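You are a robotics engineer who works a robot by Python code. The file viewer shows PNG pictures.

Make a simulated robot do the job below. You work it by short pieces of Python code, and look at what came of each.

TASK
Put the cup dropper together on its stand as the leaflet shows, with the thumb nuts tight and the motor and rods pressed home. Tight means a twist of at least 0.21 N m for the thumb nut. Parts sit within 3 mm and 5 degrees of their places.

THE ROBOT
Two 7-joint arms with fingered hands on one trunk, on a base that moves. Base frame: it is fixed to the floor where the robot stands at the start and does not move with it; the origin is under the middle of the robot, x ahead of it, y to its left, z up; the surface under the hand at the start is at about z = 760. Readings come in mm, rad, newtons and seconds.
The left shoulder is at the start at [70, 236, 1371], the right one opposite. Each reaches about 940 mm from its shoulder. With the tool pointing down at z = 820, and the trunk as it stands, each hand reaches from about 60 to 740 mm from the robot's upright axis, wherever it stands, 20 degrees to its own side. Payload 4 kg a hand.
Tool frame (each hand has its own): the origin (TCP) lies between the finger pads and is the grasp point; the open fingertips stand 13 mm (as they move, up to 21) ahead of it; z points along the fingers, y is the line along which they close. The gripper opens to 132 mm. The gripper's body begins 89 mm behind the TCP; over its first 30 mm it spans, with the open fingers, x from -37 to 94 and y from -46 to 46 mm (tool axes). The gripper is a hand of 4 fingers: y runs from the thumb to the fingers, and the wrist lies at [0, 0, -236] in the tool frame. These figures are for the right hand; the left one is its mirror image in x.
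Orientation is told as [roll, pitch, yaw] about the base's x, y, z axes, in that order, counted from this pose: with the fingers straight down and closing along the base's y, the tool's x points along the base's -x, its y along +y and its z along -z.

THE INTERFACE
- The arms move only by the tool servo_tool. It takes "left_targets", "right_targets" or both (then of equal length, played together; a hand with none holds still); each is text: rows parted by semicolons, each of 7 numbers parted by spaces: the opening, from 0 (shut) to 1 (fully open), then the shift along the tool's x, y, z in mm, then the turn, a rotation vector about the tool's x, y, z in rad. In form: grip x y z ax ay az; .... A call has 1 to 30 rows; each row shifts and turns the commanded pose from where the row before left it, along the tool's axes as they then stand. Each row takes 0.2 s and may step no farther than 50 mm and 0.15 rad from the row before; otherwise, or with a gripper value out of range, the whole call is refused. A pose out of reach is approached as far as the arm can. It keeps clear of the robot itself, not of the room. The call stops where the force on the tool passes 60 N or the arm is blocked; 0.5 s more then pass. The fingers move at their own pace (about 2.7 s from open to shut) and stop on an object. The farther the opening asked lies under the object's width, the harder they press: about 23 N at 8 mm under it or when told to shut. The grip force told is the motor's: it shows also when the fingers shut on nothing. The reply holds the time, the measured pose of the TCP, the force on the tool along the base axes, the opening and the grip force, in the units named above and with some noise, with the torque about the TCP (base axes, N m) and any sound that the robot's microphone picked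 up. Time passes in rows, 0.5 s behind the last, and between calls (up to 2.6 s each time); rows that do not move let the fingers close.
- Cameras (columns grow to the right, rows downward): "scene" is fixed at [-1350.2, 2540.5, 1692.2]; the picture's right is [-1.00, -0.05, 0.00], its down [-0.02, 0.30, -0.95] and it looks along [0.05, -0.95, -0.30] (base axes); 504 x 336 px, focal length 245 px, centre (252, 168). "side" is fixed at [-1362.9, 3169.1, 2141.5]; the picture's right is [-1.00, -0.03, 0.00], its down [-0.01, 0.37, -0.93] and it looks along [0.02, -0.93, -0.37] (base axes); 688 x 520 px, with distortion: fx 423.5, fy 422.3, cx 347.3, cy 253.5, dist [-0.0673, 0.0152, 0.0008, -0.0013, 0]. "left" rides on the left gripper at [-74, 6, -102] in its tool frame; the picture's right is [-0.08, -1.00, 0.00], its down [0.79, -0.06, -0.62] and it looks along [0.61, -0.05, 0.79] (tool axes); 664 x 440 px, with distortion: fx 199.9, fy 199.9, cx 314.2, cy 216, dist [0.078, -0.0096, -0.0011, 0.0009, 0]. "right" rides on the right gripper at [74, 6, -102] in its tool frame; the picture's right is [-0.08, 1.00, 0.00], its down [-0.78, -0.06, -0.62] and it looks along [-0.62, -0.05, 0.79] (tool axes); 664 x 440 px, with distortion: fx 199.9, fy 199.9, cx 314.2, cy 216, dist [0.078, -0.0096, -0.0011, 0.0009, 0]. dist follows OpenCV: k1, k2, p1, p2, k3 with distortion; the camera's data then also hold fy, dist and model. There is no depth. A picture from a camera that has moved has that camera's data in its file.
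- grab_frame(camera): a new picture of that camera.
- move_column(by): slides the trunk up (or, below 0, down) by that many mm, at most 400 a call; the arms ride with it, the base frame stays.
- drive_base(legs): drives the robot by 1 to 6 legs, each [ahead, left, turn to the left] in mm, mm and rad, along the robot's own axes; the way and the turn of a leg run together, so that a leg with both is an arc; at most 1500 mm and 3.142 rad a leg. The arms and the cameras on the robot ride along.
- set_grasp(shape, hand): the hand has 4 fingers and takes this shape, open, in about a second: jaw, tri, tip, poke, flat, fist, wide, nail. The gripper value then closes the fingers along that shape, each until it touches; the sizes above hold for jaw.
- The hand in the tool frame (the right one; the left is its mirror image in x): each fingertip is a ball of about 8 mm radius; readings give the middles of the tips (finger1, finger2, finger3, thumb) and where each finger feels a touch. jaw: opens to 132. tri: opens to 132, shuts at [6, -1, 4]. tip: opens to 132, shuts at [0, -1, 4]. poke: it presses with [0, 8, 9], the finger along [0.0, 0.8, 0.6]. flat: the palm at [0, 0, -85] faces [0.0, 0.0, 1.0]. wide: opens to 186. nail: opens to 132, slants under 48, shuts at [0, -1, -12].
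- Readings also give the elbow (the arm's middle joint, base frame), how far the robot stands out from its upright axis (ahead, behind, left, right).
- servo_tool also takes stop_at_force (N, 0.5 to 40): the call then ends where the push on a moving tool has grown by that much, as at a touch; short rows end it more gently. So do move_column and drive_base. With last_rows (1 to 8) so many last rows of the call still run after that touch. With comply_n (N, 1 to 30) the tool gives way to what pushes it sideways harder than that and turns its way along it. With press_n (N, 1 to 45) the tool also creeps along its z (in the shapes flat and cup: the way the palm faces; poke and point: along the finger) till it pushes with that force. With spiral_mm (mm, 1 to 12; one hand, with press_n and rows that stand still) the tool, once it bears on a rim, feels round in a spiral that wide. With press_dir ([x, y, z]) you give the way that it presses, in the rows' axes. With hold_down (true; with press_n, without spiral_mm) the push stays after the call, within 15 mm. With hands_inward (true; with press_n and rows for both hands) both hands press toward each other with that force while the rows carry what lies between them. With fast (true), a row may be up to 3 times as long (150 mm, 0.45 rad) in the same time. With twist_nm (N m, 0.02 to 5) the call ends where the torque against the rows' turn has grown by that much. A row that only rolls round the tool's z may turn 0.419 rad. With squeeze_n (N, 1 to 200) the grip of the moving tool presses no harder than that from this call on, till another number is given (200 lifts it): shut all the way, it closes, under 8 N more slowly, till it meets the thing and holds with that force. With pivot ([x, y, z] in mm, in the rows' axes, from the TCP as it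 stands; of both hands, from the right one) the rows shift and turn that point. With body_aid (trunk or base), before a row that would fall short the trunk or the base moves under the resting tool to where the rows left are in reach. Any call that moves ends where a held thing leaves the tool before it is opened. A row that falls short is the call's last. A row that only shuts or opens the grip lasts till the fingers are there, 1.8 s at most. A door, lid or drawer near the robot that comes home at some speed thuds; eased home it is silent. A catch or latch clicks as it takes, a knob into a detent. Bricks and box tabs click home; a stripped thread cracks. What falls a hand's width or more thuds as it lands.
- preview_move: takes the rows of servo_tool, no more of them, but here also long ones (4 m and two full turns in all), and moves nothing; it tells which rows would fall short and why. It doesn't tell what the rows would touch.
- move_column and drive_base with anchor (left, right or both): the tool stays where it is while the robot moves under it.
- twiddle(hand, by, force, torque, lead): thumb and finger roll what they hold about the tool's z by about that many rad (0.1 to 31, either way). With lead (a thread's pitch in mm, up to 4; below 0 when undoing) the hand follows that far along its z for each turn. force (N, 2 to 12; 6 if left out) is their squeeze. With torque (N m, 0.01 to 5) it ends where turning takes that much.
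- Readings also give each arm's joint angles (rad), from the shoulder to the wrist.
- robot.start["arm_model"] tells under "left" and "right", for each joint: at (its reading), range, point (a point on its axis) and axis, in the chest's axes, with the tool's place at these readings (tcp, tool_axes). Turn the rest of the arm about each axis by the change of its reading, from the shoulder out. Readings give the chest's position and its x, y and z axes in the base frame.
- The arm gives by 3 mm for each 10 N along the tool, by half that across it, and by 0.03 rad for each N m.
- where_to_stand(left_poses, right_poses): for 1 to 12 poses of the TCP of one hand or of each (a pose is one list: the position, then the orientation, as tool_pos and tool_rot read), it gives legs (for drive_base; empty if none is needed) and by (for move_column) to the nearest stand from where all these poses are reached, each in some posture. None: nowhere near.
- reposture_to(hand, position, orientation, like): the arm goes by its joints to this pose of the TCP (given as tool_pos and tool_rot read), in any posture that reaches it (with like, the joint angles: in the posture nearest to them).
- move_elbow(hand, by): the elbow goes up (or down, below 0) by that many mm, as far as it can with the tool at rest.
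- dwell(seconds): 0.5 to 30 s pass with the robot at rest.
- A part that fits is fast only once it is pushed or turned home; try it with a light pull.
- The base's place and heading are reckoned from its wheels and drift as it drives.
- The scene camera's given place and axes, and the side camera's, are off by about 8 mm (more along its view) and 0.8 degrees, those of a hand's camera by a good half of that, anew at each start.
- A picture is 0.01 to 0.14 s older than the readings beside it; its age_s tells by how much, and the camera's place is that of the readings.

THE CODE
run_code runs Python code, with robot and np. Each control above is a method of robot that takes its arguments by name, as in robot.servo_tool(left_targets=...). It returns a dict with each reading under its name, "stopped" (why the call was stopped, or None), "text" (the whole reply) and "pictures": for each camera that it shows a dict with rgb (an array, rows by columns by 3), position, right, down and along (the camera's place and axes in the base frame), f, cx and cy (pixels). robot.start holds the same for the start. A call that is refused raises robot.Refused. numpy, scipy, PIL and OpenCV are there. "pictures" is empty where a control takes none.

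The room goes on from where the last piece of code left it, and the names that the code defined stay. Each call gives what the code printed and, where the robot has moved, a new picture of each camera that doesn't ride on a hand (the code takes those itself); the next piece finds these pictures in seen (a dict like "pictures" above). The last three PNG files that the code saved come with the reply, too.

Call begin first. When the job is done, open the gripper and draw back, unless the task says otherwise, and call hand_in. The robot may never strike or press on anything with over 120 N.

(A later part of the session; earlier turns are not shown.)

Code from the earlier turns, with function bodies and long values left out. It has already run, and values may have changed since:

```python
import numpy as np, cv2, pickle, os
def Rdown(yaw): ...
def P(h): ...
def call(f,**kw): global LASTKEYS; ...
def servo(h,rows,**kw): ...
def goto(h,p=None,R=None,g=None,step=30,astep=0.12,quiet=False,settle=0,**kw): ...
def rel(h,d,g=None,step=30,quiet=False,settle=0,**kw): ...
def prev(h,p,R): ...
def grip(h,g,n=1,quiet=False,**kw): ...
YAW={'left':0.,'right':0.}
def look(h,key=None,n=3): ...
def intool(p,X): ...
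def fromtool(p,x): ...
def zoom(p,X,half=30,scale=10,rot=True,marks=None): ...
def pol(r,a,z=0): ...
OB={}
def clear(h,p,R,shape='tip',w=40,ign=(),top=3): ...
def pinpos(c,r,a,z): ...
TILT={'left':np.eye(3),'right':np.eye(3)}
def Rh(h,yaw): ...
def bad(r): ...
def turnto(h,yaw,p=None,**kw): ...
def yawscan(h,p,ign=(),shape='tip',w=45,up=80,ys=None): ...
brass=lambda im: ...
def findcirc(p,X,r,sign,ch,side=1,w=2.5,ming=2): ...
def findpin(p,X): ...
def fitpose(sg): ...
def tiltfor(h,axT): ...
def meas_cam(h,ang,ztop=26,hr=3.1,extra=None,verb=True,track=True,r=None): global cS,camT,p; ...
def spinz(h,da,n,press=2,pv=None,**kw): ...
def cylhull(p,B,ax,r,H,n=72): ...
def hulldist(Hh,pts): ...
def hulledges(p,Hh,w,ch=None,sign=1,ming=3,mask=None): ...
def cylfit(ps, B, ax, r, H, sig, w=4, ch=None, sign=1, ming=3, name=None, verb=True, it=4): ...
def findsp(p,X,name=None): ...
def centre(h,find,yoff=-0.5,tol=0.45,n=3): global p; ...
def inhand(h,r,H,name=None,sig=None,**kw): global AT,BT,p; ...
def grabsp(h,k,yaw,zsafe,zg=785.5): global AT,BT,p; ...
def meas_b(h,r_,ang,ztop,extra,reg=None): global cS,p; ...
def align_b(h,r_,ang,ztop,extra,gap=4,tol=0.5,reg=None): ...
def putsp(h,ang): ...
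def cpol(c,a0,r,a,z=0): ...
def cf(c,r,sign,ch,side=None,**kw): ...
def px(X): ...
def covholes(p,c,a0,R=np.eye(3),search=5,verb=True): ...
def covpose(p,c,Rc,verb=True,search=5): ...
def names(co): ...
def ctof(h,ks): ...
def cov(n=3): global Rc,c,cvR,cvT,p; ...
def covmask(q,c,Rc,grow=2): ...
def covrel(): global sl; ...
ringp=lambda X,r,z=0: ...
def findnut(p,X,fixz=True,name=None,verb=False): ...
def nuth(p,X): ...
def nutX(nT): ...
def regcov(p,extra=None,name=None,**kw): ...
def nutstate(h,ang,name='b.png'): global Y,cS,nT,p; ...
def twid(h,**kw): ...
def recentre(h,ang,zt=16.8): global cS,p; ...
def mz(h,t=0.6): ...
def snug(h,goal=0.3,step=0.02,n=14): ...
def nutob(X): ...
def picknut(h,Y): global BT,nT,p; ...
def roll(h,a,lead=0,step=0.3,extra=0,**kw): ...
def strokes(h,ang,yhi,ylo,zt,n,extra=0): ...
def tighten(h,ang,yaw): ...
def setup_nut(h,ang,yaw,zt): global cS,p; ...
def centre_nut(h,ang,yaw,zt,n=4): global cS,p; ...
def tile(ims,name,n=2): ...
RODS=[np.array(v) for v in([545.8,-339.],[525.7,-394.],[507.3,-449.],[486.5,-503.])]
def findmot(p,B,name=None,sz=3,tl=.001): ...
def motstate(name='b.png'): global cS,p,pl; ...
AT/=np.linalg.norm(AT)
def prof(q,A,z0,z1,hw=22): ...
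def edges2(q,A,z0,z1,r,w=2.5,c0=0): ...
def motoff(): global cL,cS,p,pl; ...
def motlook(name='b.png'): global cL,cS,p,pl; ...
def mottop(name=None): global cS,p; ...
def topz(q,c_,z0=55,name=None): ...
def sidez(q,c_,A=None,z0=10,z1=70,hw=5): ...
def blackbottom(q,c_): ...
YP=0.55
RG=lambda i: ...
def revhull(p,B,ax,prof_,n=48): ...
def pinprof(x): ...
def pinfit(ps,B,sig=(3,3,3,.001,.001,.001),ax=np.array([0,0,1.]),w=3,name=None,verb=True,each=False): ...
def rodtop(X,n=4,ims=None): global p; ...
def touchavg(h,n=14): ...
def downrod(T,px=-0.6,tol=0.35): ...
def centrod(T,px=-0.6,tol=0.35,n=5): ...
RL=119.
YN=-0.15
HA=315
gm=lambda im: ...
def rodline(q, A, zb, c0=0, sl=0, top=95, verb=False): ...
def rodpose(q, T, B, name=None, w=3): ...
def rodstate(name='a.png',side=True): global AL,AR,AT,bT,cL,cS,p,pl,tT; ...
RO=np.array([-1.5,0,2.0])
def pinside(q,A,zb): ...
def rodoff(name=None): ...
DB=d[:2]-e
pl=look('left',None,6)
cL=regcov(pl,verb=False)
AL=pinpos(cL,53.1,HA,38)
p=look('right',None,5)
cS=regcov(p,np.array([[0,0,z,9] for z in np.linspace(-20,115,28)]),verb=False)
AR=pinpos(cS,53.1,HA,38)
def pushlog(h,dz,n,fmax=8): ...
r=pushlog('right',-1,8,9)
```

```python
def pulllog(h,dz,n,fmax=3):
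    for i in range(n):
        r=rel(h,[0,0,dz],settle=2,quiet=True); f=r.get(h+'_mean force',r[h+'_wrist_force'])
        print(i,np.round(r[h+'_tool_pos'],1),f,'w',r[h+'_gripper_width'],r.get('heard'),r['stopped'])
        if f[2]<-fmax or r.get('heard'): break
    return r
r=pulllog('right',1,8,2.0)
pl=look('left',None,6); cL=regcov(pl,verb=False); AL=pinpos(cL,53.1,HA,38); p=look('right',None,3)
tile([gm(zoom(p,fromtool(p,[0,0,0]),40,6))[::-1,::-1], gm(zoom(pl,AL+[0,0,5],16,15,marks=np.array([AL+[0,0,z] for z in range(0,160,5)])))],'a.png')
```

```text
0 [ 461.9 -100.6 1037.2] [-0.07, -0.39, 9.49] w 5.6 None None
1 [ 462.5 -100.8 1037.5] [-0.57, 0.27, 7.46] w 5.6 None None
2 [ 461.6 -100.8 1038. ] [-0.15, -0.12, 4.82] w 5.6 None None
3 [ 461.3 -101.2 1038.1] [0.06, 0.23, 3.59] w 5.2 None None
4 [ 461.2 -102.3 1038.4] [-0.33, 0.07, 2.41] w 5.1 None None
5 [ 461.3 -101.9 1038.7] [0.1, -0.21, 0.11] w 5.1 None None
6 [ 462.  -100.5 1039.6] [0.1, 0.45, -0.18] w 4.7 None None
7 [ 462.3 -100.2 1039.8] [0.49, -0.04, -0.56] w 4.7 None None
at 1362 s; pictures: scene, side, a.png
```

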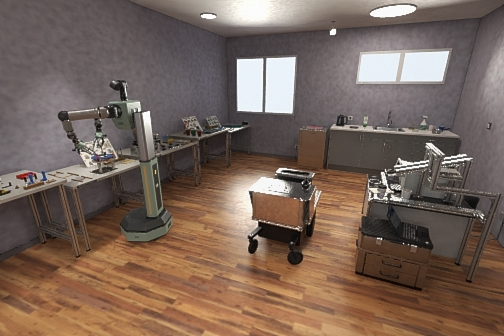

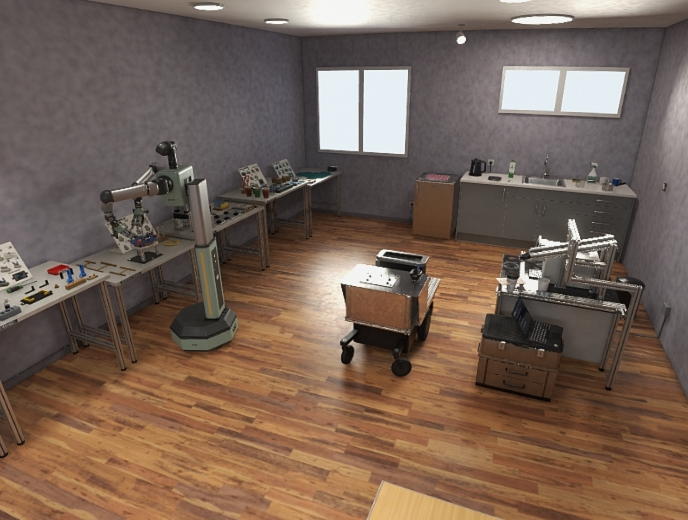

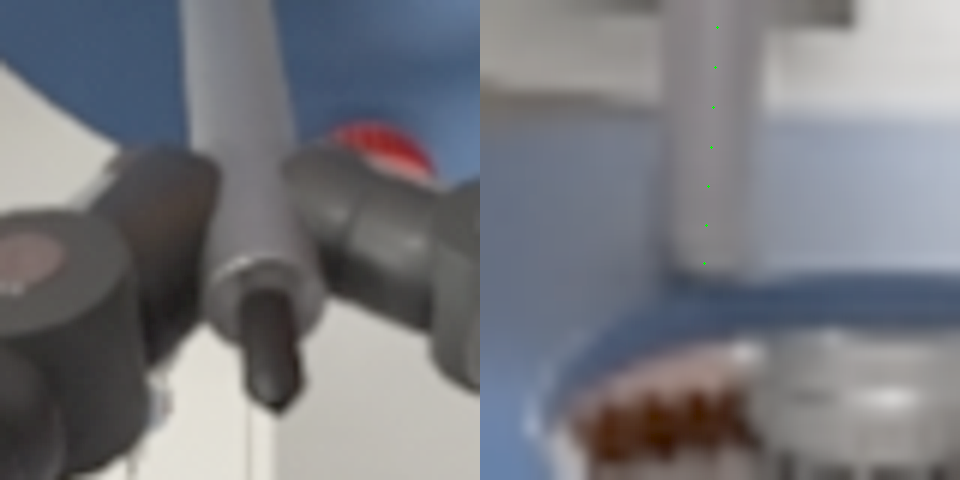

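```python
r=pulllog('right',1,4,2.0)
def footpic(name='a.png'):
    global pl,cL,AL,p
    pl=look('left',None,6); cL=regcov(pl,verb=False); AL=pinpos(cL,53.1,HA,38); p=look('right',None,3)
    tile([gm(zoom(p,fromtool(p,[0,0,0]),40,6))[::-1,::-1], gm(zoom(pl,AL+[0,0,5],16,15,marks=np.array([AL+[0,0,z] for z in range(0,160,5)])))],name)
footpic()
```

```text
0 [ 461.  -103.2 1041.3] [-0.07, 0.06, -0.52] w 4.7 None None
1 [ 462.2 -101.3 1042.5] [0.02, -0.16, -0.69] w 4.4 None None
2 [ 461.2 -101.1 1043.6] [-0.26, 0.34, -0.94] w 4.2 None None
3 [ 462.1 -100.3 1044.1] [0.0, 0.04, -0.36] w 4.2 None None
at 1365 s; pictures: scene, side, a.png
```

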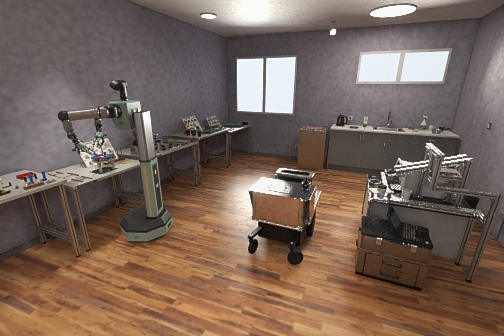

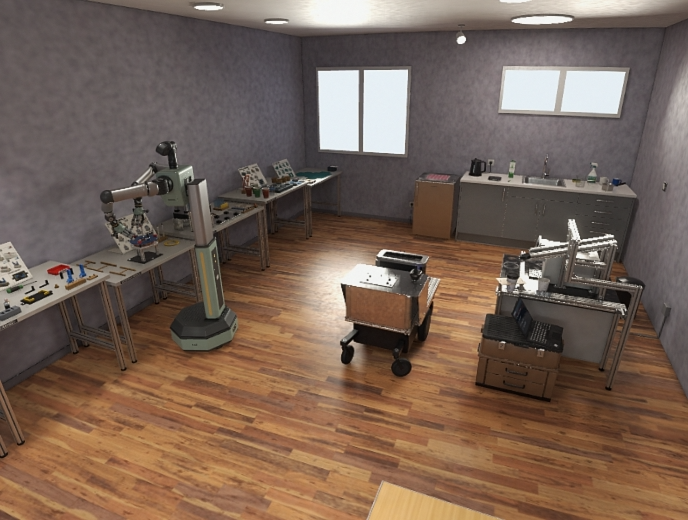

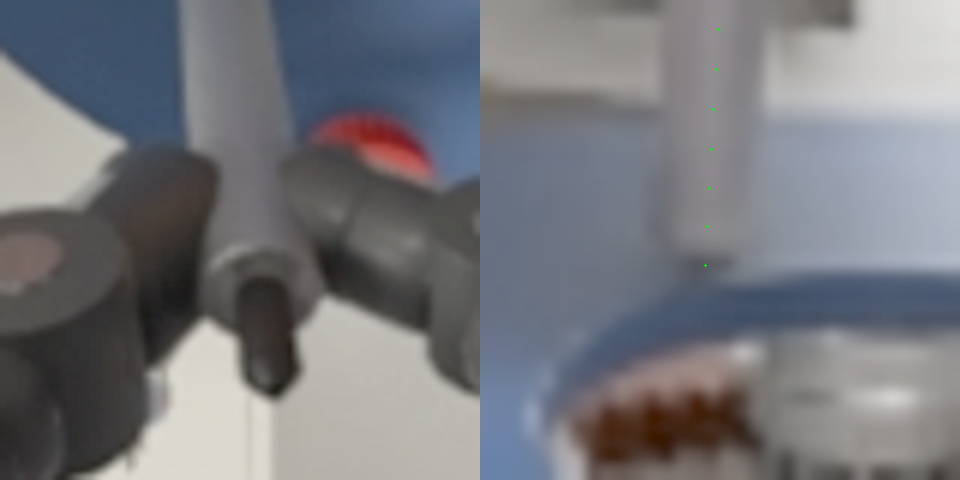

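```python
r=pulllog('right',1,2,2.0); footpic('b.png')
r=pushlog('right',-1.2,12,7); footpic()
```

```text
0 [ 462.1 -101.  1046.2] [-0.2, -0.2, -0.36] w 4.4 None None
1 [ 460.8 -100.8 1046.7] [-0.03, 0.09, -0.28] w 3.9 None None
0 [ 461.9 -101.5 1045.4] [0.05, -0.18, -0.49] w 4.0 None None
1 [ 461.4 -101.9 1043.7] [-0.23, 0.33, -0.5] w 4.0 None None
2 [ 461.8 -101.6 1042.6] [0.23, 0.29, -0.48] w 4.0 None None
3 [ 460.7  -99.8 1042.6] [-0.16, 0.09, -0.02] w 4.0 None None
4 [ 461.6 -100.4 1041.8] [0.16, 0.19, 0.89] w 4.0 None None
5 [ 461.6 -100.6 1041.4] [-0.75, -1.39, 4.38] w 3.9 snap None
at 1371 s; pictures: scene, side, b.png, a.png
```

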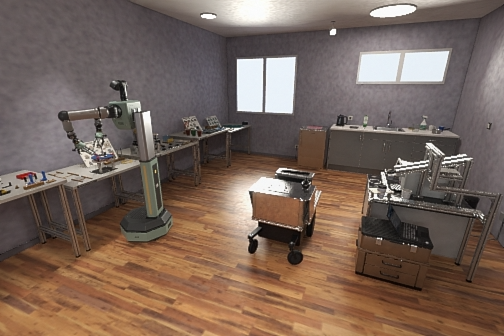

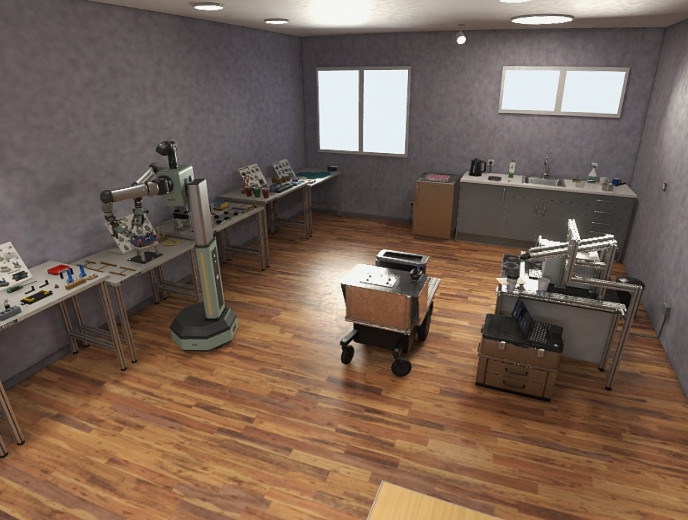

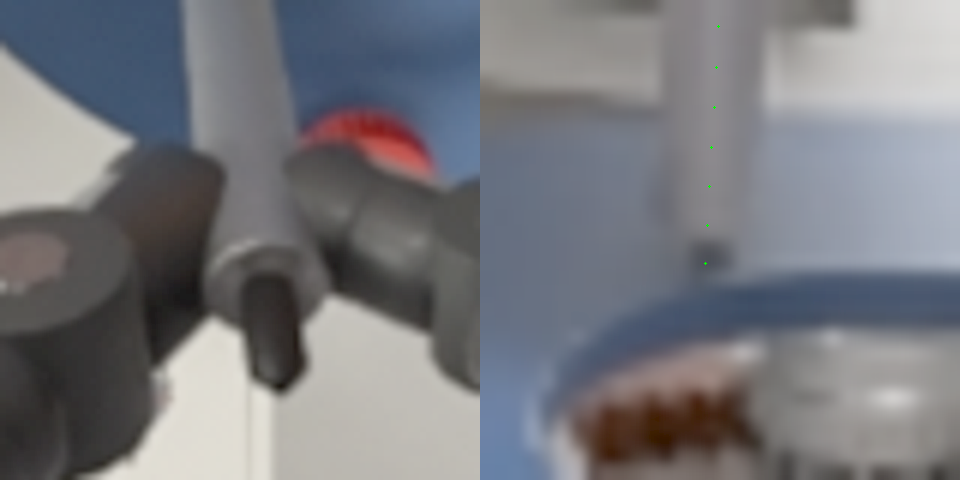

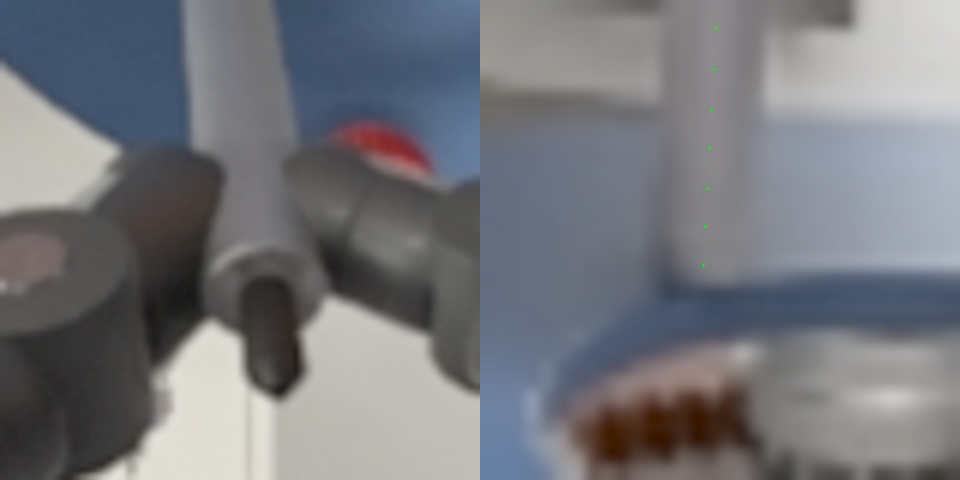

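```python
r=grip('right',26/132,3); print(r.get('heard'))
r=robot.dwell(seconds=0.5); print(r.get('heard'))
footpic()
r=rel('right',[0,0,60],step=8,stop_at_force=3,settle=1); print(r['stopped'],r.get('heard'))
print(OB.keys()); print({k:len(v) for k,v in OB.items()}); print(RODS, YP, YN)
```

```text
r t=1373 pos [ 461.8 -100.1 1041.6] rpy [ 0.076  0.001 -0.153] F [ 0.2 -0.5  0.1] M [ 0.   -0.01 -0.01] w 24.6 ff 0.2  {'right_mean force': [-0.15, -0.22, 0.41]}
None
None
r t=1376 pos [ 461.4 -100.7 1100.7] rpy [ 0.076  0.001 -0.153] F [-0.4  0.3 -0.1] M [ 0.01 -0.01  0.03] w 24.6 ff 0.2  
None None
dict_keys(['plate', 'ring', 'stud0', 'leg0', 'stud1', 'leg1', 'stud2', 'leg2', 'pin0', 'pin1', 'pin2', 'pin3', 'pin4', 'pins', 'leaflet', 'n1', 'n2', 'n3', 'cover', 'yellow', 'motor', 'rod0', 'rod1', 'rod2', 'rod3', 'rack', 'tableL', 'tableR', 'wall', 'rest2', 'rest1', 'socket'])
{'plate': 2409, 'ring': 868, 'stud0': 216, 'leg0': 688, 'stud1': 216, 'leg1': 688, 'stud2': 216, 'leg2': 688, 'pin0': 286, 'pin1': 286, 'pin2': 286, 'pin3': 286, 'pin4': 286, 'pins': 203, 'leaflet': 7048, 'n1': 144, 'n2': 144, 'n3': 144, 'cover': 2558, 'yellow': 735, 'motor': 162, 'rod0': 201, 'rod1': 201, 'rod2': 201, 'rod3': 201, 'rack': 400, 'tableL': 1364, 'tableR': 1364, 'wall': 4928, 'rest2': 132, 'rest1': 180, 'socket': 180}
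[array([ 545.8, -339. ]), array([ 525.7, -394. ]), array([ 507.3, -449. ]), array([ 486.5, -503. ])] 0.55 -0.15
at 1376 s; pictures: scene, side, a.png
```

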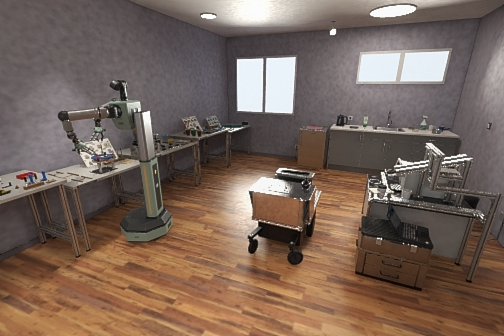

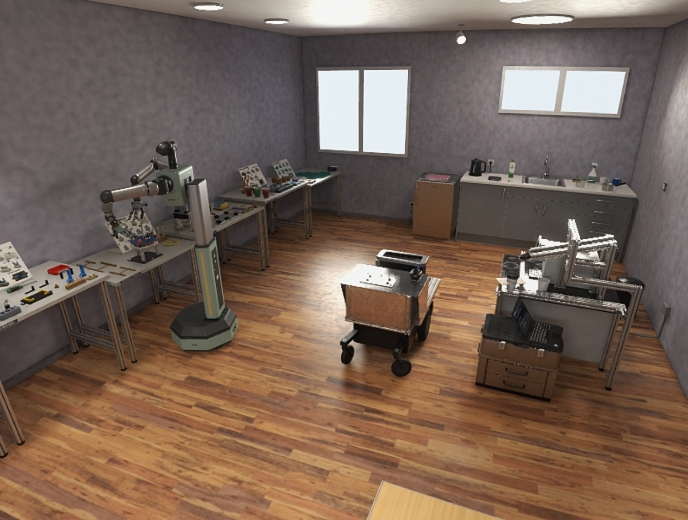

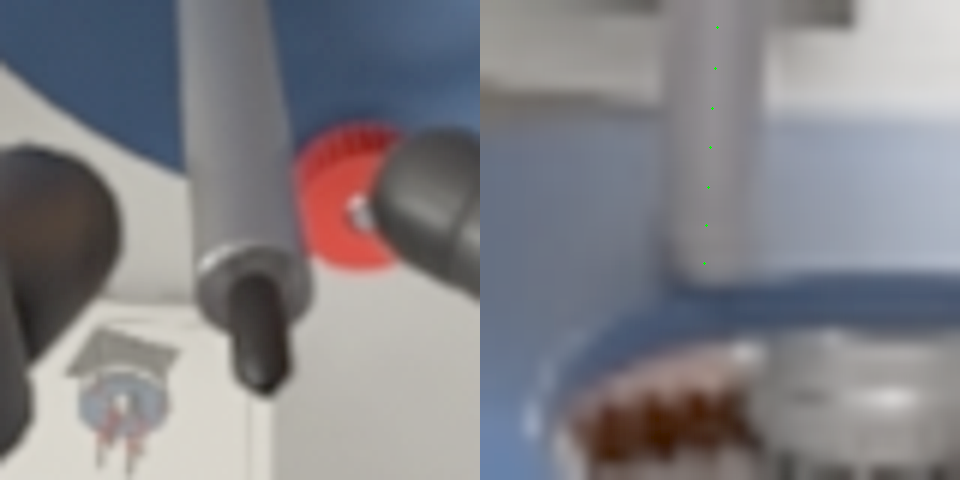

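```python
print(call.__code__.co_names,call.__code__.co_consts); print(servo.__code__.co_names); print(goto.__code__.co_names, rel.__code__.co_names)
_call0=call
SOUNDS=[]
def call(f,**kw):
    r=_call0(f,**kw)
    if r.get('heard'): SOUNDS.append((r.get('t'),r['heard'])); print('*** HEARD',r['heard'],'at',r.get('t'))
    return r
def rodpts(xy,z0,z1):
    return np.array([[xy[0]+5*np.cos(a),xy[1]+5*np.sin(a),z] for z in np.arange(z0,z1+.1,4) for a in np.linspace(0,2*np.pi,6,endpoint=False)])
OB['rod0']=rodpts(pol(53.1,315,0)[:2],932,1066)
for z in (1020,944,910):
    print(z,clear('right',[*RODS[1],z],Rdown(YP),'tip',26,ign=('rod1',)))
```

```text
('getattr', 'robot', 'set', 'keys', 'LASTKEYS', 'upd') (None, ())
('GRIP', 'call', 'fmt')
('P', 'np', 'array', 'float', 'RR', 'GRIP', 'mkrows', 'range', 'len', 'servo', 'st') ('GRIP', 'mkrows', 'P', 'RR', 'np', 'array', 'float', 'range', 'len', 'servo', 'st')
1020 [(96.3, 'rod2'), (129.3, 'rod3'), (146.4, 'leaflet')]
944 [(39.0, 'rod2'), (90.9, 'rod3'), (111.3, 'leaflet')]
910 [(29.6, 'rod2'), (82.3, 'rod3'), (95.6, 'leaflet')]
at 1376 s; pictures: none, as the robot has not moved
```

```python
TILTR=TILT['right'].copy(); TILT['right']=np.eye(3)
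turnto('right',YP,[*RODS[1],1100])
goto('right',[*RODS[1],1020],Rh('right',YP),quiet=True); goto('right',[*RODS[1],944],Rh('right',YP),step=15,settle=2)
ims=[0]; T_=rodtop(np.array([*RODS[1],906.5]),ims=ims); print(T_,intool(p,T_)); tile(ims[1:]+[gm(zoom(p,T_,40,6))[::-1,::-1]],'a.png')
```

```text
r t=1380 pos [ 524.7 -393.4 1097.9] rpy [ 0.002 -0.001  0.551] F [-0.4  0.1  0.1] M [ 0.01 -0.02 -0.01] w 24.6 ff 0.0  
r t=1382 pos [ 525.8 -395.2  943.6] rpy [ 0.002 -0.001  0.551] F [ 0.3  1.5 -0.1] M [0.01 0.04 0.  ] w 24.6 ff 0.0  {'right_mean force': [0.18, -0.06, -0.18]}
[ 525.996 -395.288  906.5  ] [-1.078  0.846 37.807]
at 1382 s; pictures: scene, side, a.png
```

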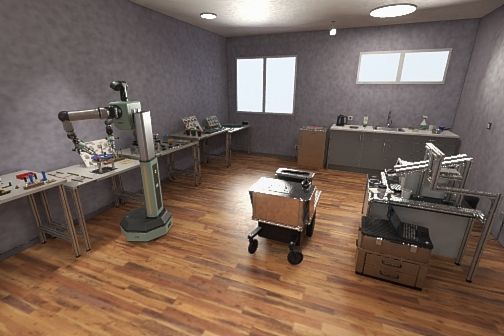

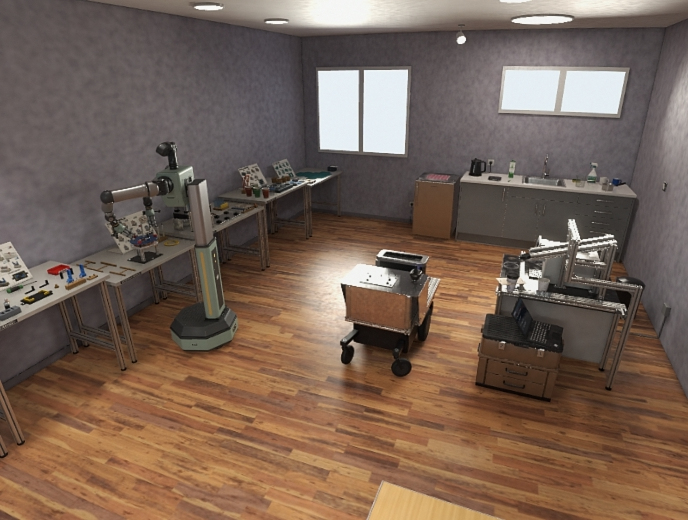

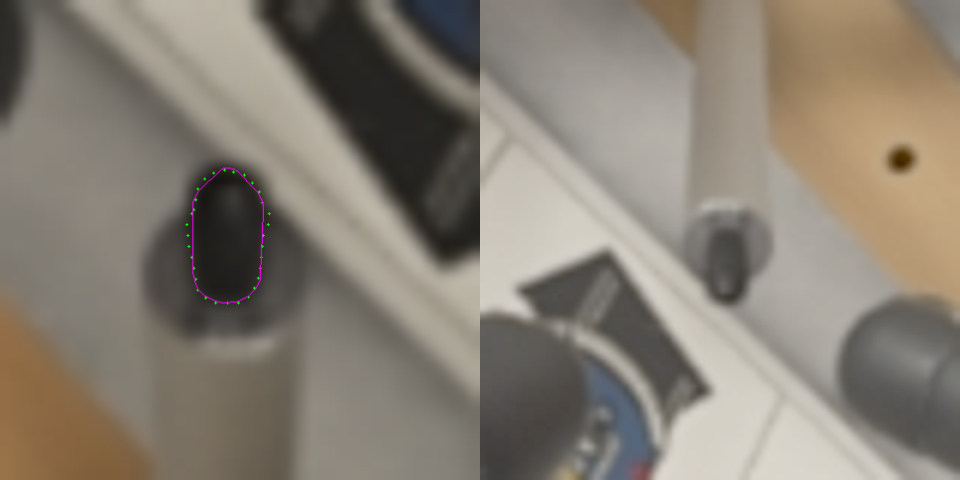

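```python
T_=downrod(T_,px=0.7)
rel('right',[0,0,-3],step=2,settle=1,quiet=True); T_=centrod(T_,0.7)
grip('right',0,3,squeeze_n=5); mx=touchavg('right')
T_=rodtop(T_); tT=intool(p,T_); print(tT)
```

```text
shoulder in tool [ 2.15  0.54 -5.25] TCP [ 528.8 -394.   901.2]
shoulder in tool [ 0.8  -0.67 -5.41] TCP [ 525.5 -393.5  901.1]
shoulder in tool [ 1.44 -0.65 -8.48] TCP [ 525.8 -394.2  898. ]
shoulder in tool [-0.07 -0.23 -6.77] TCP [ 526.5 -393.9  899.7]
shoulder in tool [ 0.02 -0.29 -6.88] TCP [ 526.5 -393.8  899.6]
shoulder in tool [ 0.29 -0.72 -6.96] TCP [ 527.  -394.2  899.5]
shoulder in tool [ 0.99 -0.72 -6.28] TCP [ 527.3 -393.2  900.2]
r t=1392 pos [ 528.  -392.5  899.4] rpy [ 0.003 -0.001  0.551] F [-0.3  0.  -0.3] M [ 0.05 -0.05 -0.01] w 6.2 ff 4.9  {'right_touch': [None, [1.1, 5.3, 5.7], None, [1.1, -6.1, 4.0]], 'right_mean force': [-0.16, 0.12, 0.21]}
touch finger [0.93 5.06 6.  ] thumb [ 1.11 -5.79  3.82] mean x 1.02 +- 0.09 tips [ -0.2  11.3   6.2  -0.5 -14.1   4. ] w 6.2 6.2 ff 4.9
[ 0.778 -0.587 -6.074]
at 1396 s; pictures: scene, side
```

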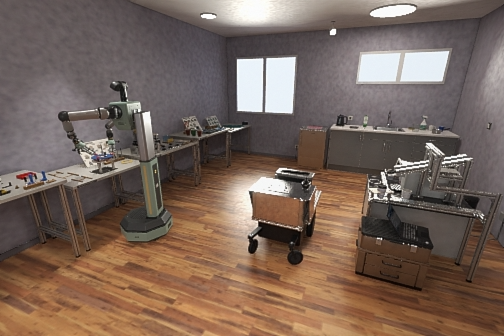

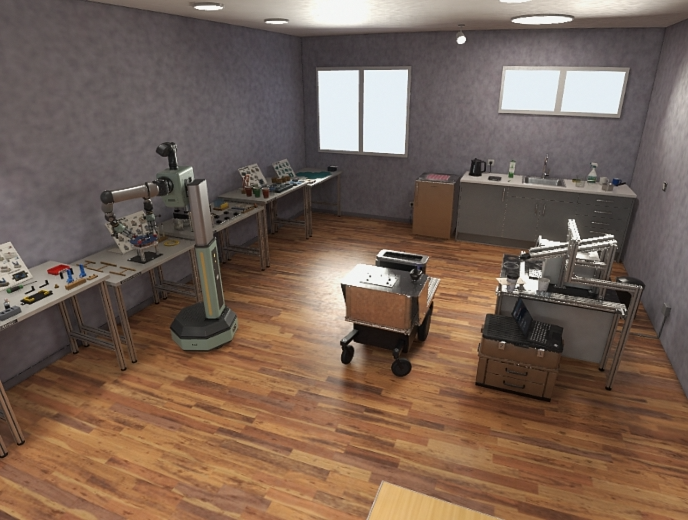

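```python
def regrip(px):
    global T_,tT
    grip('right',22/132,2,quiet=True); T_=centrod(T_,px,0.3)
    grip('right',0,3,squeeze_n=5,quiet=True); mx=touchavg('right',10)
    T_=rodtop(T_); tT=intool(p,T_); print(tT); return mx
mx=regrip(-0.9)
```

```text
shoulder in tool [ 1.01 -1.   -5.97] TCP [ 527.4 -393.6  900.5]
shoulder in tool [ 1.39 -0.28 -7.94] TCP [ 526.  -394.2  898.6]
shoulder in tool [-0.19 -0.66 -8.57] TCP [ 524.1 -395.4  897.9]
shoulder in tool [-1.62 -0.59 -8.09] TCP [ 524.4 -394.9  898.4]
shoulder in tool [-1.22 -0.92 -8.2 ] TCP [ 524.5 -394.4  898.3]
touch finger [-0.14  5.88  4.97] thumb [-1.   -5.02  3.83] mean x -0.57 +- 0.08 tips [ -0.4  11.4   5.9   0.  -13.8   3.9] w 7.1 7.1 ff 5.9
[ 0.085  0.521 -9.335]
at 1407 s; pictures: scene, side
```

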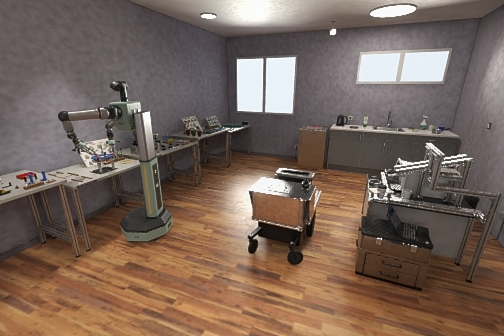

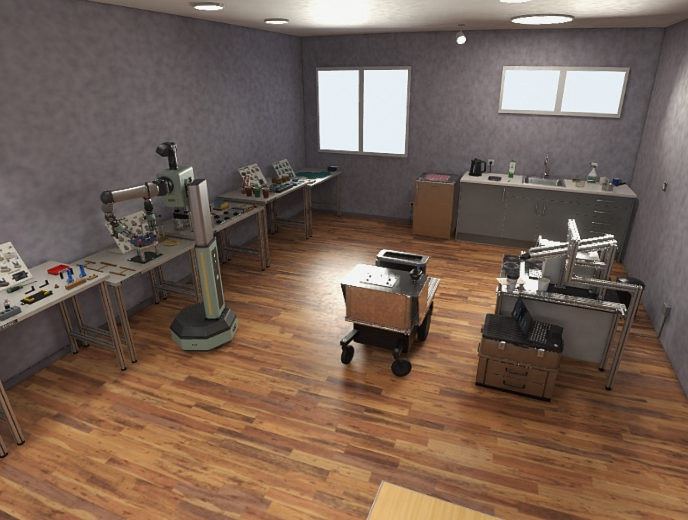

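```python
mx=regrip(-0.4)
```

```text
shoulder in tool [ 0.21  0.05 -9.23] TCP [ 525.2 -395.3  897.3]
shoulder in tool [-0.77 -0.79 -8.77] TCP [ 524.1 -395.2  897.7]
shoulder in tool [-0.83 -0.78 -8.78] TCP [ 524.1 -395.2  897.7]
shoulder in tool [-0.83 -0.79 -8.78] TCP [ 524.1 -395.2  897.7]
shoulder in tool [-0.25  0.07 -8.58] TCP [ 526.2 -395.6  897.9]
touch finger [0.1  6.1  4.97] thumb [-1.18 -5.85  4.1 ] mean x -0.54 +- 0.11 tips [  0.3  12.2   5.3  -0.3 -12.8   3.7] w 6.9 6.9 ff 4.8
[-1.052 -0.036 -8.083]
at 1417 s; pictures: scene, side
```

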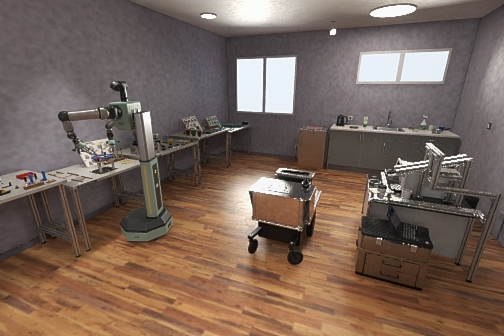

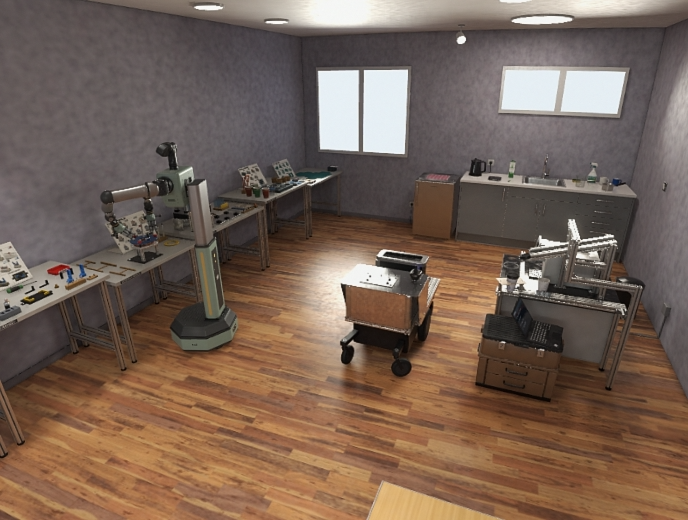

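```python
def regrip2(dx):
    global T_,tT
    grip('right',18/132,1,quiet=True); servo('right',[[18/132,dx,0,0,0,0,0],[18/132,0,0,0,0,0,0],[18/132,0,0,0,0,0,0]])
    grip('right',0,3,squeeze_n=5,quiet=True); mx=touchavg('right',10)
    T_=rodtop(T_); tT=intool(p,T_); print(tT, 'at -8:',74+(tT[0]-74)*94/(102+tT[2])); return mx
mx=regrip2(-0.8)
```

```text
touch finger [-0.15  6.19  5.15] thumb [ 0.2  -5.78  3.93] mean x 0.03 +- 0.13 tips [ -0.4  12.1   4.7  -0.3 -13.7   4.4] w 7.4 7.4 ff 5.1
[-0.761 -0.396 -6.863] at -8: 0.13253407904991832
at 1424 s; pictures: scene, side
```

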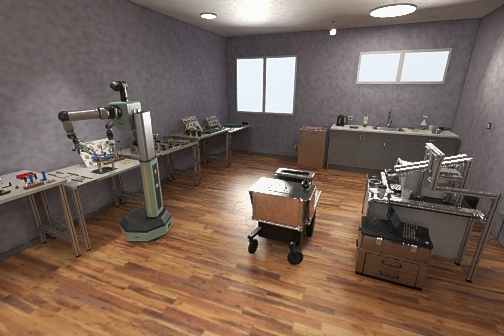

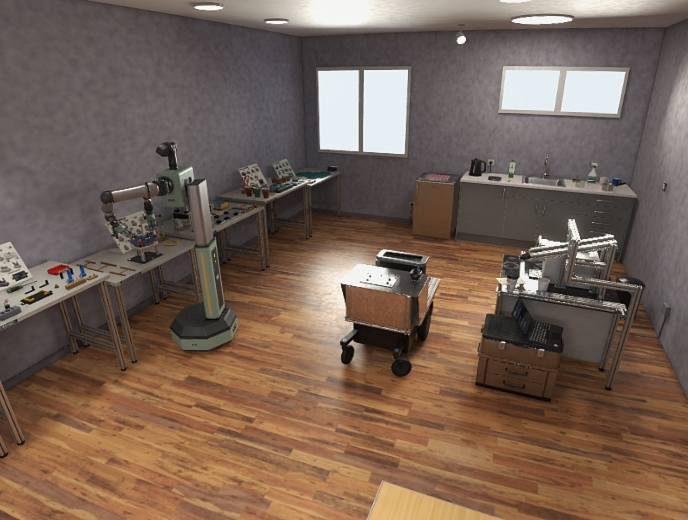

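```python
tT=np.array([0.7,-0.4,-8.7]); HA=225
r=rel('right',[0,0,24],step=3,settle=1); print(r['stopped'])
touchavg('right',4)
r=rel('right',[0,0,60],step=8,settle=2)
p=look('right',None,4); T=pinfit([p],fromtool(p,tT),(3,3,.01,.001,.001,.001),verb=False)[:3]; print(intool(p,T))
ims=[0]; B,ax,ne=rodpose(p,fromtool(p,tT+RO),fromtool(p,tT+[0,-6,RL]),ims,w=5); print(intool(p,B),ne)
tile(ims[1:]+[gm(zoom(p,fromtool(p,[0,0,20]),60,4))[::-1,::-1]],'a.png')
print(prev('right',[ [*P('right')[:2],1105]],Rh('right',YP)) if False else '')
```

```text
r t=1426 pos [ 525.7 -394.   922.4] rpy [ 0.002 -0.003  0.551] F [0.4 0.3 0.4] M [-0.02 -0.03  0.03] w 7.4 ff 4.6  {'right_touch': [None, [-1.1, 6.8, 5.3], None, [0.1, -6.0, 4.3]]}
None
touch finger [0.   6.1  4.88] thumb [ 0.18 -6.18  4.  ] mean x 0.09 +- 0.11 tips [ -0.4  12.1   4.7  -0.4 -13.5   4. ] w 7.4 7.4 ff 5.1
r t=1429 pos [ 526.3 -394.6  983.6] rpy [ 0.002 -0.001  0.551] F [ 0.  -0.4 -0.2] M [ 0.03 -0.06 -0.05] w 7.4 ff 4.8  {'right_touch': [None, [0.7, 5.9, 5.0], None, [0.3, -5.5, 3.9]], 'right_mean force': [0.47, -0.09, 0.34]}
[ 0.751  0.113 -8.699]
[ -0.242  -2.458 112.281] 26
at 1429 s; pictures: scene, side, a.png
```

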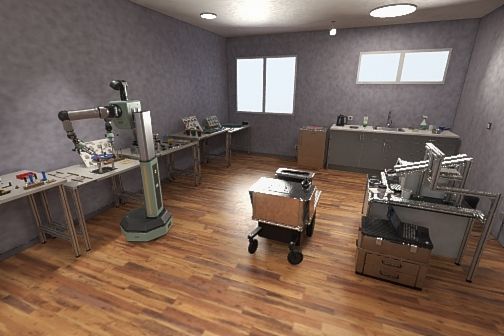

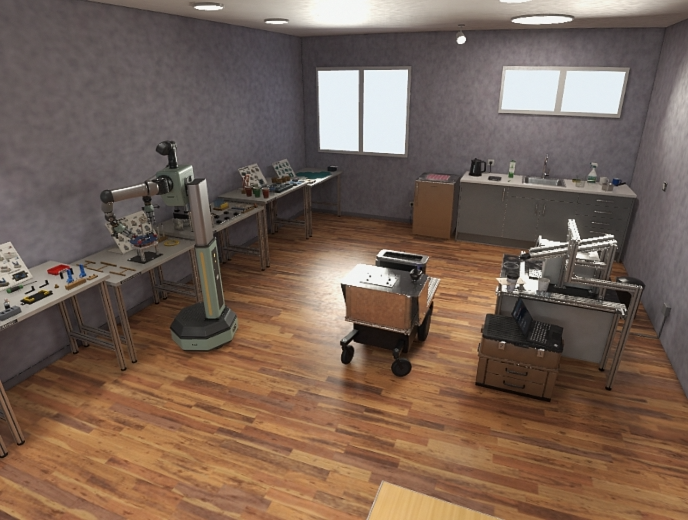

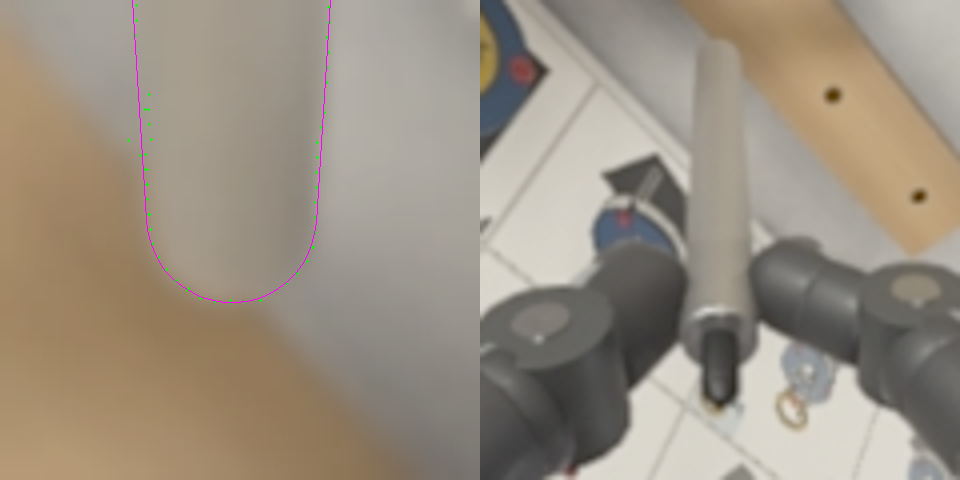

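```python
bT=intool(p,B); del OB['rod1']
goto('right',[*P('right')[:2],1100],Rh('right',YP),step=12,quiet=True)
Hh=pol(53.1,HA,38); print(Hh)
turnto('right',YN,[Hh[0],Hh[1]-60,1100],step=12)
goto('right',[Hh[0],Hh[1],1100],Rh('right',YN),step=8,settle=1)
print(clear('right',[Hh[0],Hh[1],1040],Rh('right',YN),'tip',26))
d=rodstate('a.png')
```

```text
[389.732 -75.273  38.   ]
r t=1438 pos [ 392.  -134.9 1097.6] rpy [ 0.002  0.    -0.154] F [ 0.2  0.1 -0.6] M [-0.01 -0.03 -0.02] w 7.4 ff 5.2  {'right_touch': [None, [0.2, 5.9, 4.8], None, [0.6, -6.5, 4.1]]}
r t=1440 pos [ 388.7  -74.3 1100.5] rpy [ 0.002  0.    -0.154] F [0.2 0.5 0. ] M [ 0.03 -0.01 -0.02] w 7.4 ff 5.1  {'right_touch': [None, [0.4, 6.5, 4.7], None, [0.5, -6.5, 3.6]]}
[(42.5, 'motor'), (57.6, 'rod0'), (77.1, 'socket')]
top [ 0.65  0.2  -8.7 ] foot [  0.49  -3.65 112.23] n end 32 world axis [0.015 0.03  0.999] | hole - foot [  2.85   4.4  -58.21] w 7.4
   right line [ 4.519 -0.025  0.019] left line [ 1.731 -0.017  0.19 ]
at 1440 s; pictures: scene, side, a.png
```

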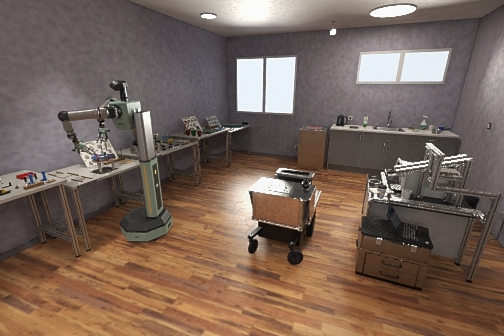

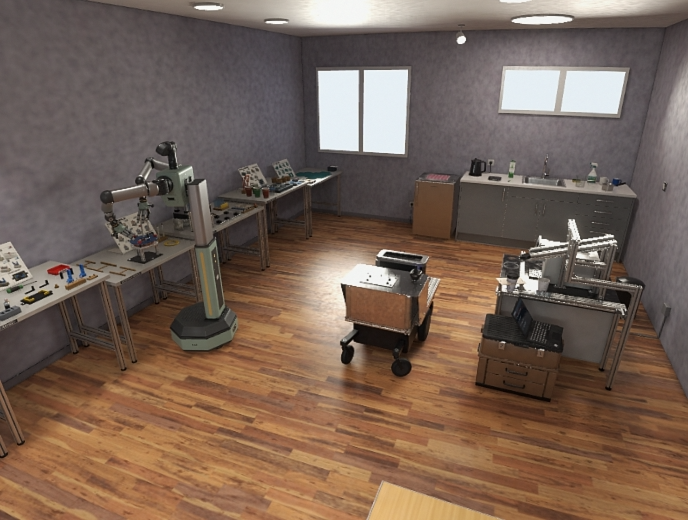

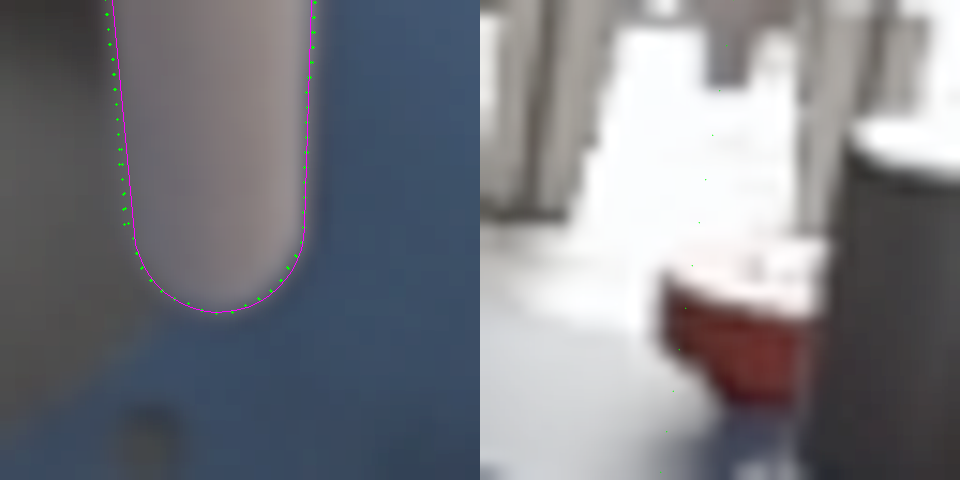

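```python
def shiftrod(e,dz,retilt=True):
    # keeps the foot where wanted while re-tilting
    tp,Rt=p['tool']; foot=tp+Rt@bT
    if retilt: tiltfor('right',[0,AT[1],AT[2]])
    R1=Rh('right',YAW['right']); goto('right',foot+[e[0],e[1],dz]-R1@bT,R1,step=5,astep=0.02,settle=2,quiet=True)
shiftrod(d[:2]-DB,-20)
d,e=rodoff('a.png')
```

```text
tilt [-0.032  0.     0.   ] [0. 0. 1.]
top [ 0.65  0.14 -8.7 ] foot [  0.47  -3.53 112.24] n end 32 world axis [0.012 0.001 1.   ] | hole - foot [  0.24   1.14 -37.83] w 7.4
   right line [ 1.02  -0.     0.092] left line [-0.569 -0.007  0.254]
   pin: left -0.8 -74.1 right 1.02 -> move [-0.43  1.13] | bias of right fit [0.68 0.02]
at 1441 s; pictures: scene, side, a.png
```

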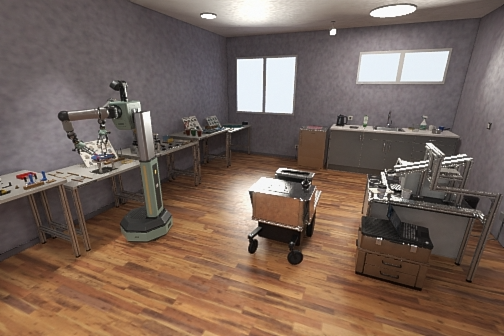

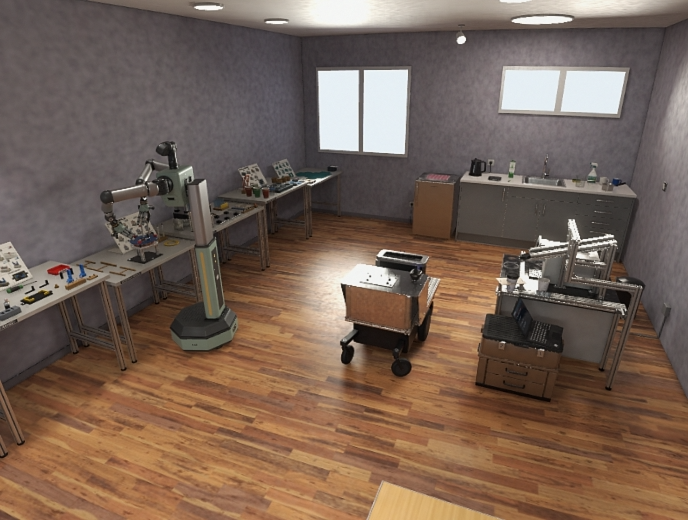

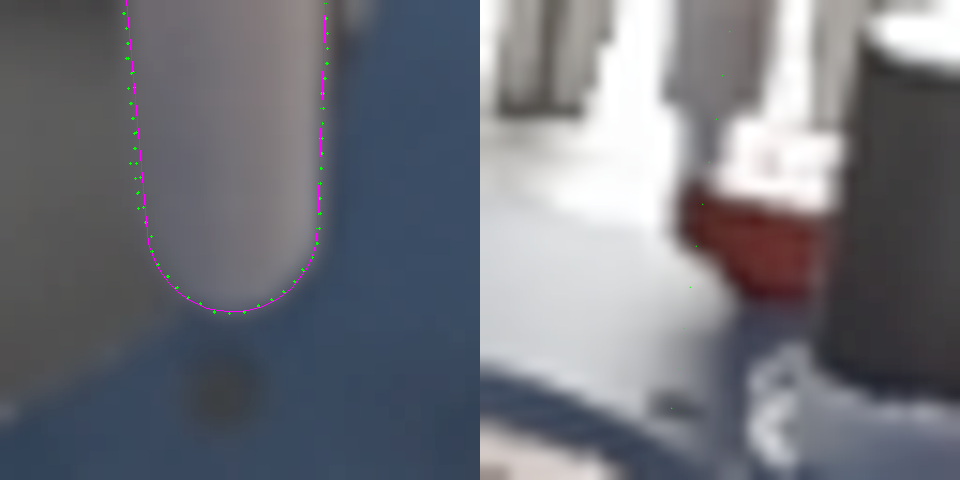

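```python
DB=np.array([0.85,-0.05])
e=d[:2]-DB; rel('right',[e[0],e[1],-26],step=5,settle=2,quiet=True)
d=rodstate('a.png'); print(d[:2]-DB)
```

```text
top [ 0.37  0.19 -8.7 ] foot [  0.88  -3.67 112.22] n end 32 world axis [0.016 0.002 1.   ] | hole - foot [  1.74  -0.61 -12.49] w 7.4
   right line [-0.009 -0.012  0.194] left line [ 0.892 -0.002  0.304]
[ 0.89  -0.557]
at 1443 s; pictures: scene, side, a.png
```

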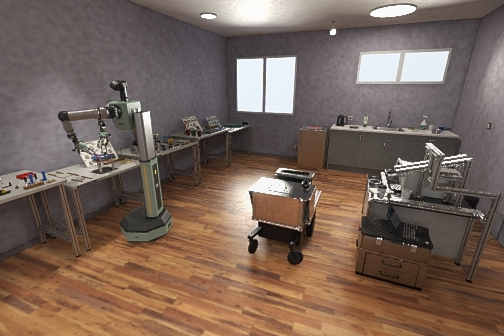

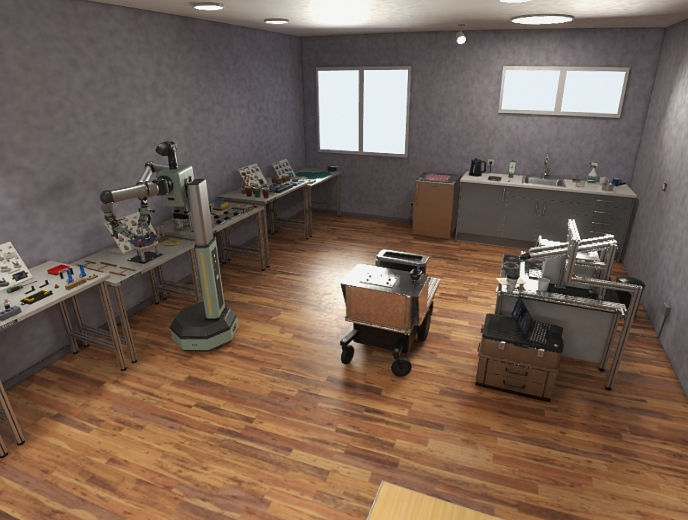

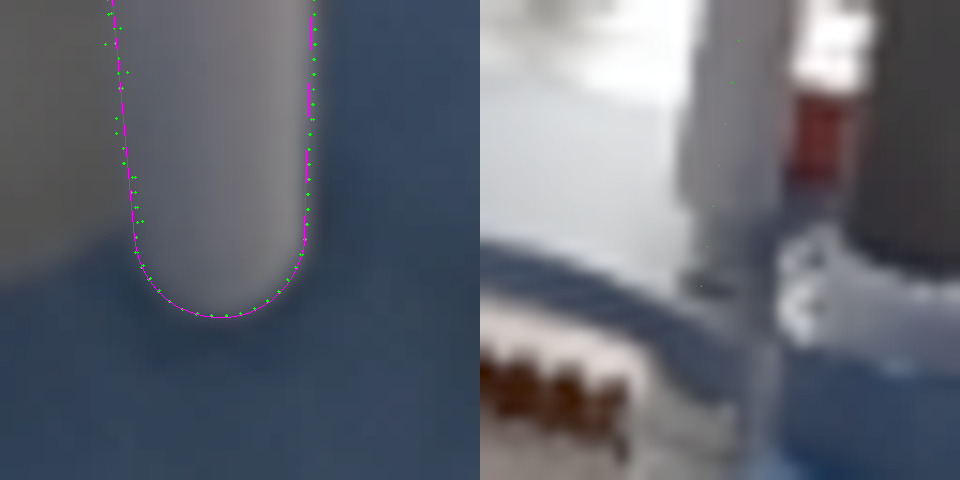

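```python
def trim(n=4,tol=0.55,zt=-9.8):
    global d
    for i in range(n):
        e=d[:2]-DB
        if np.abs(e).max()<tol and abs(d[2]-zt)<1.2: break
        rel('right',[e[0]*.8,e[1]*.8,(d[2]-zt)*.8],settle=2,quiet=True)
        d=rodstate('a.png'); print('  ->',d[:2]-DB)
trim()
```

```text
top [ 0.58 -0.2  -8.7 ] foot [  0.84  -4.17 112.22] n end 30 world axis [0.015 0.004 1.   ] | hole - foot [ 0.58  0.53 -9.52] w 6.4
   right line [ 0.79  -0.011  0.126] left line [-0.863  0.     0.114]
  -> [-0.269  0.585]
top [ 1.74 -0.36 -8.7 ] foot [  0.85  -4.71 112.22] n end 32 world axis [0.007 0.007 1.   ] | hole - foot [  1.17   0.77 -10.33] w 4.9
   right line [ 0.995 -0.009  0.116] left line [-0.132 -0.006  0.24 ]
  -> [0.319 0.815]
top [ 1.7  -0.32 -8.7 ] foot [  1.32  -5.08 112.2 ] n end 32 world axis [0.01  0.008 1.   ] | hole - foot [ 1.34  0.34 -9.47] w 4.8
   right line [ 0.754 -0.014  0.096] left line [-0.035 -0.004  0.332]
  -> [0.486 0.393]
at 1445 s; pictures: scene, side, a.png
```

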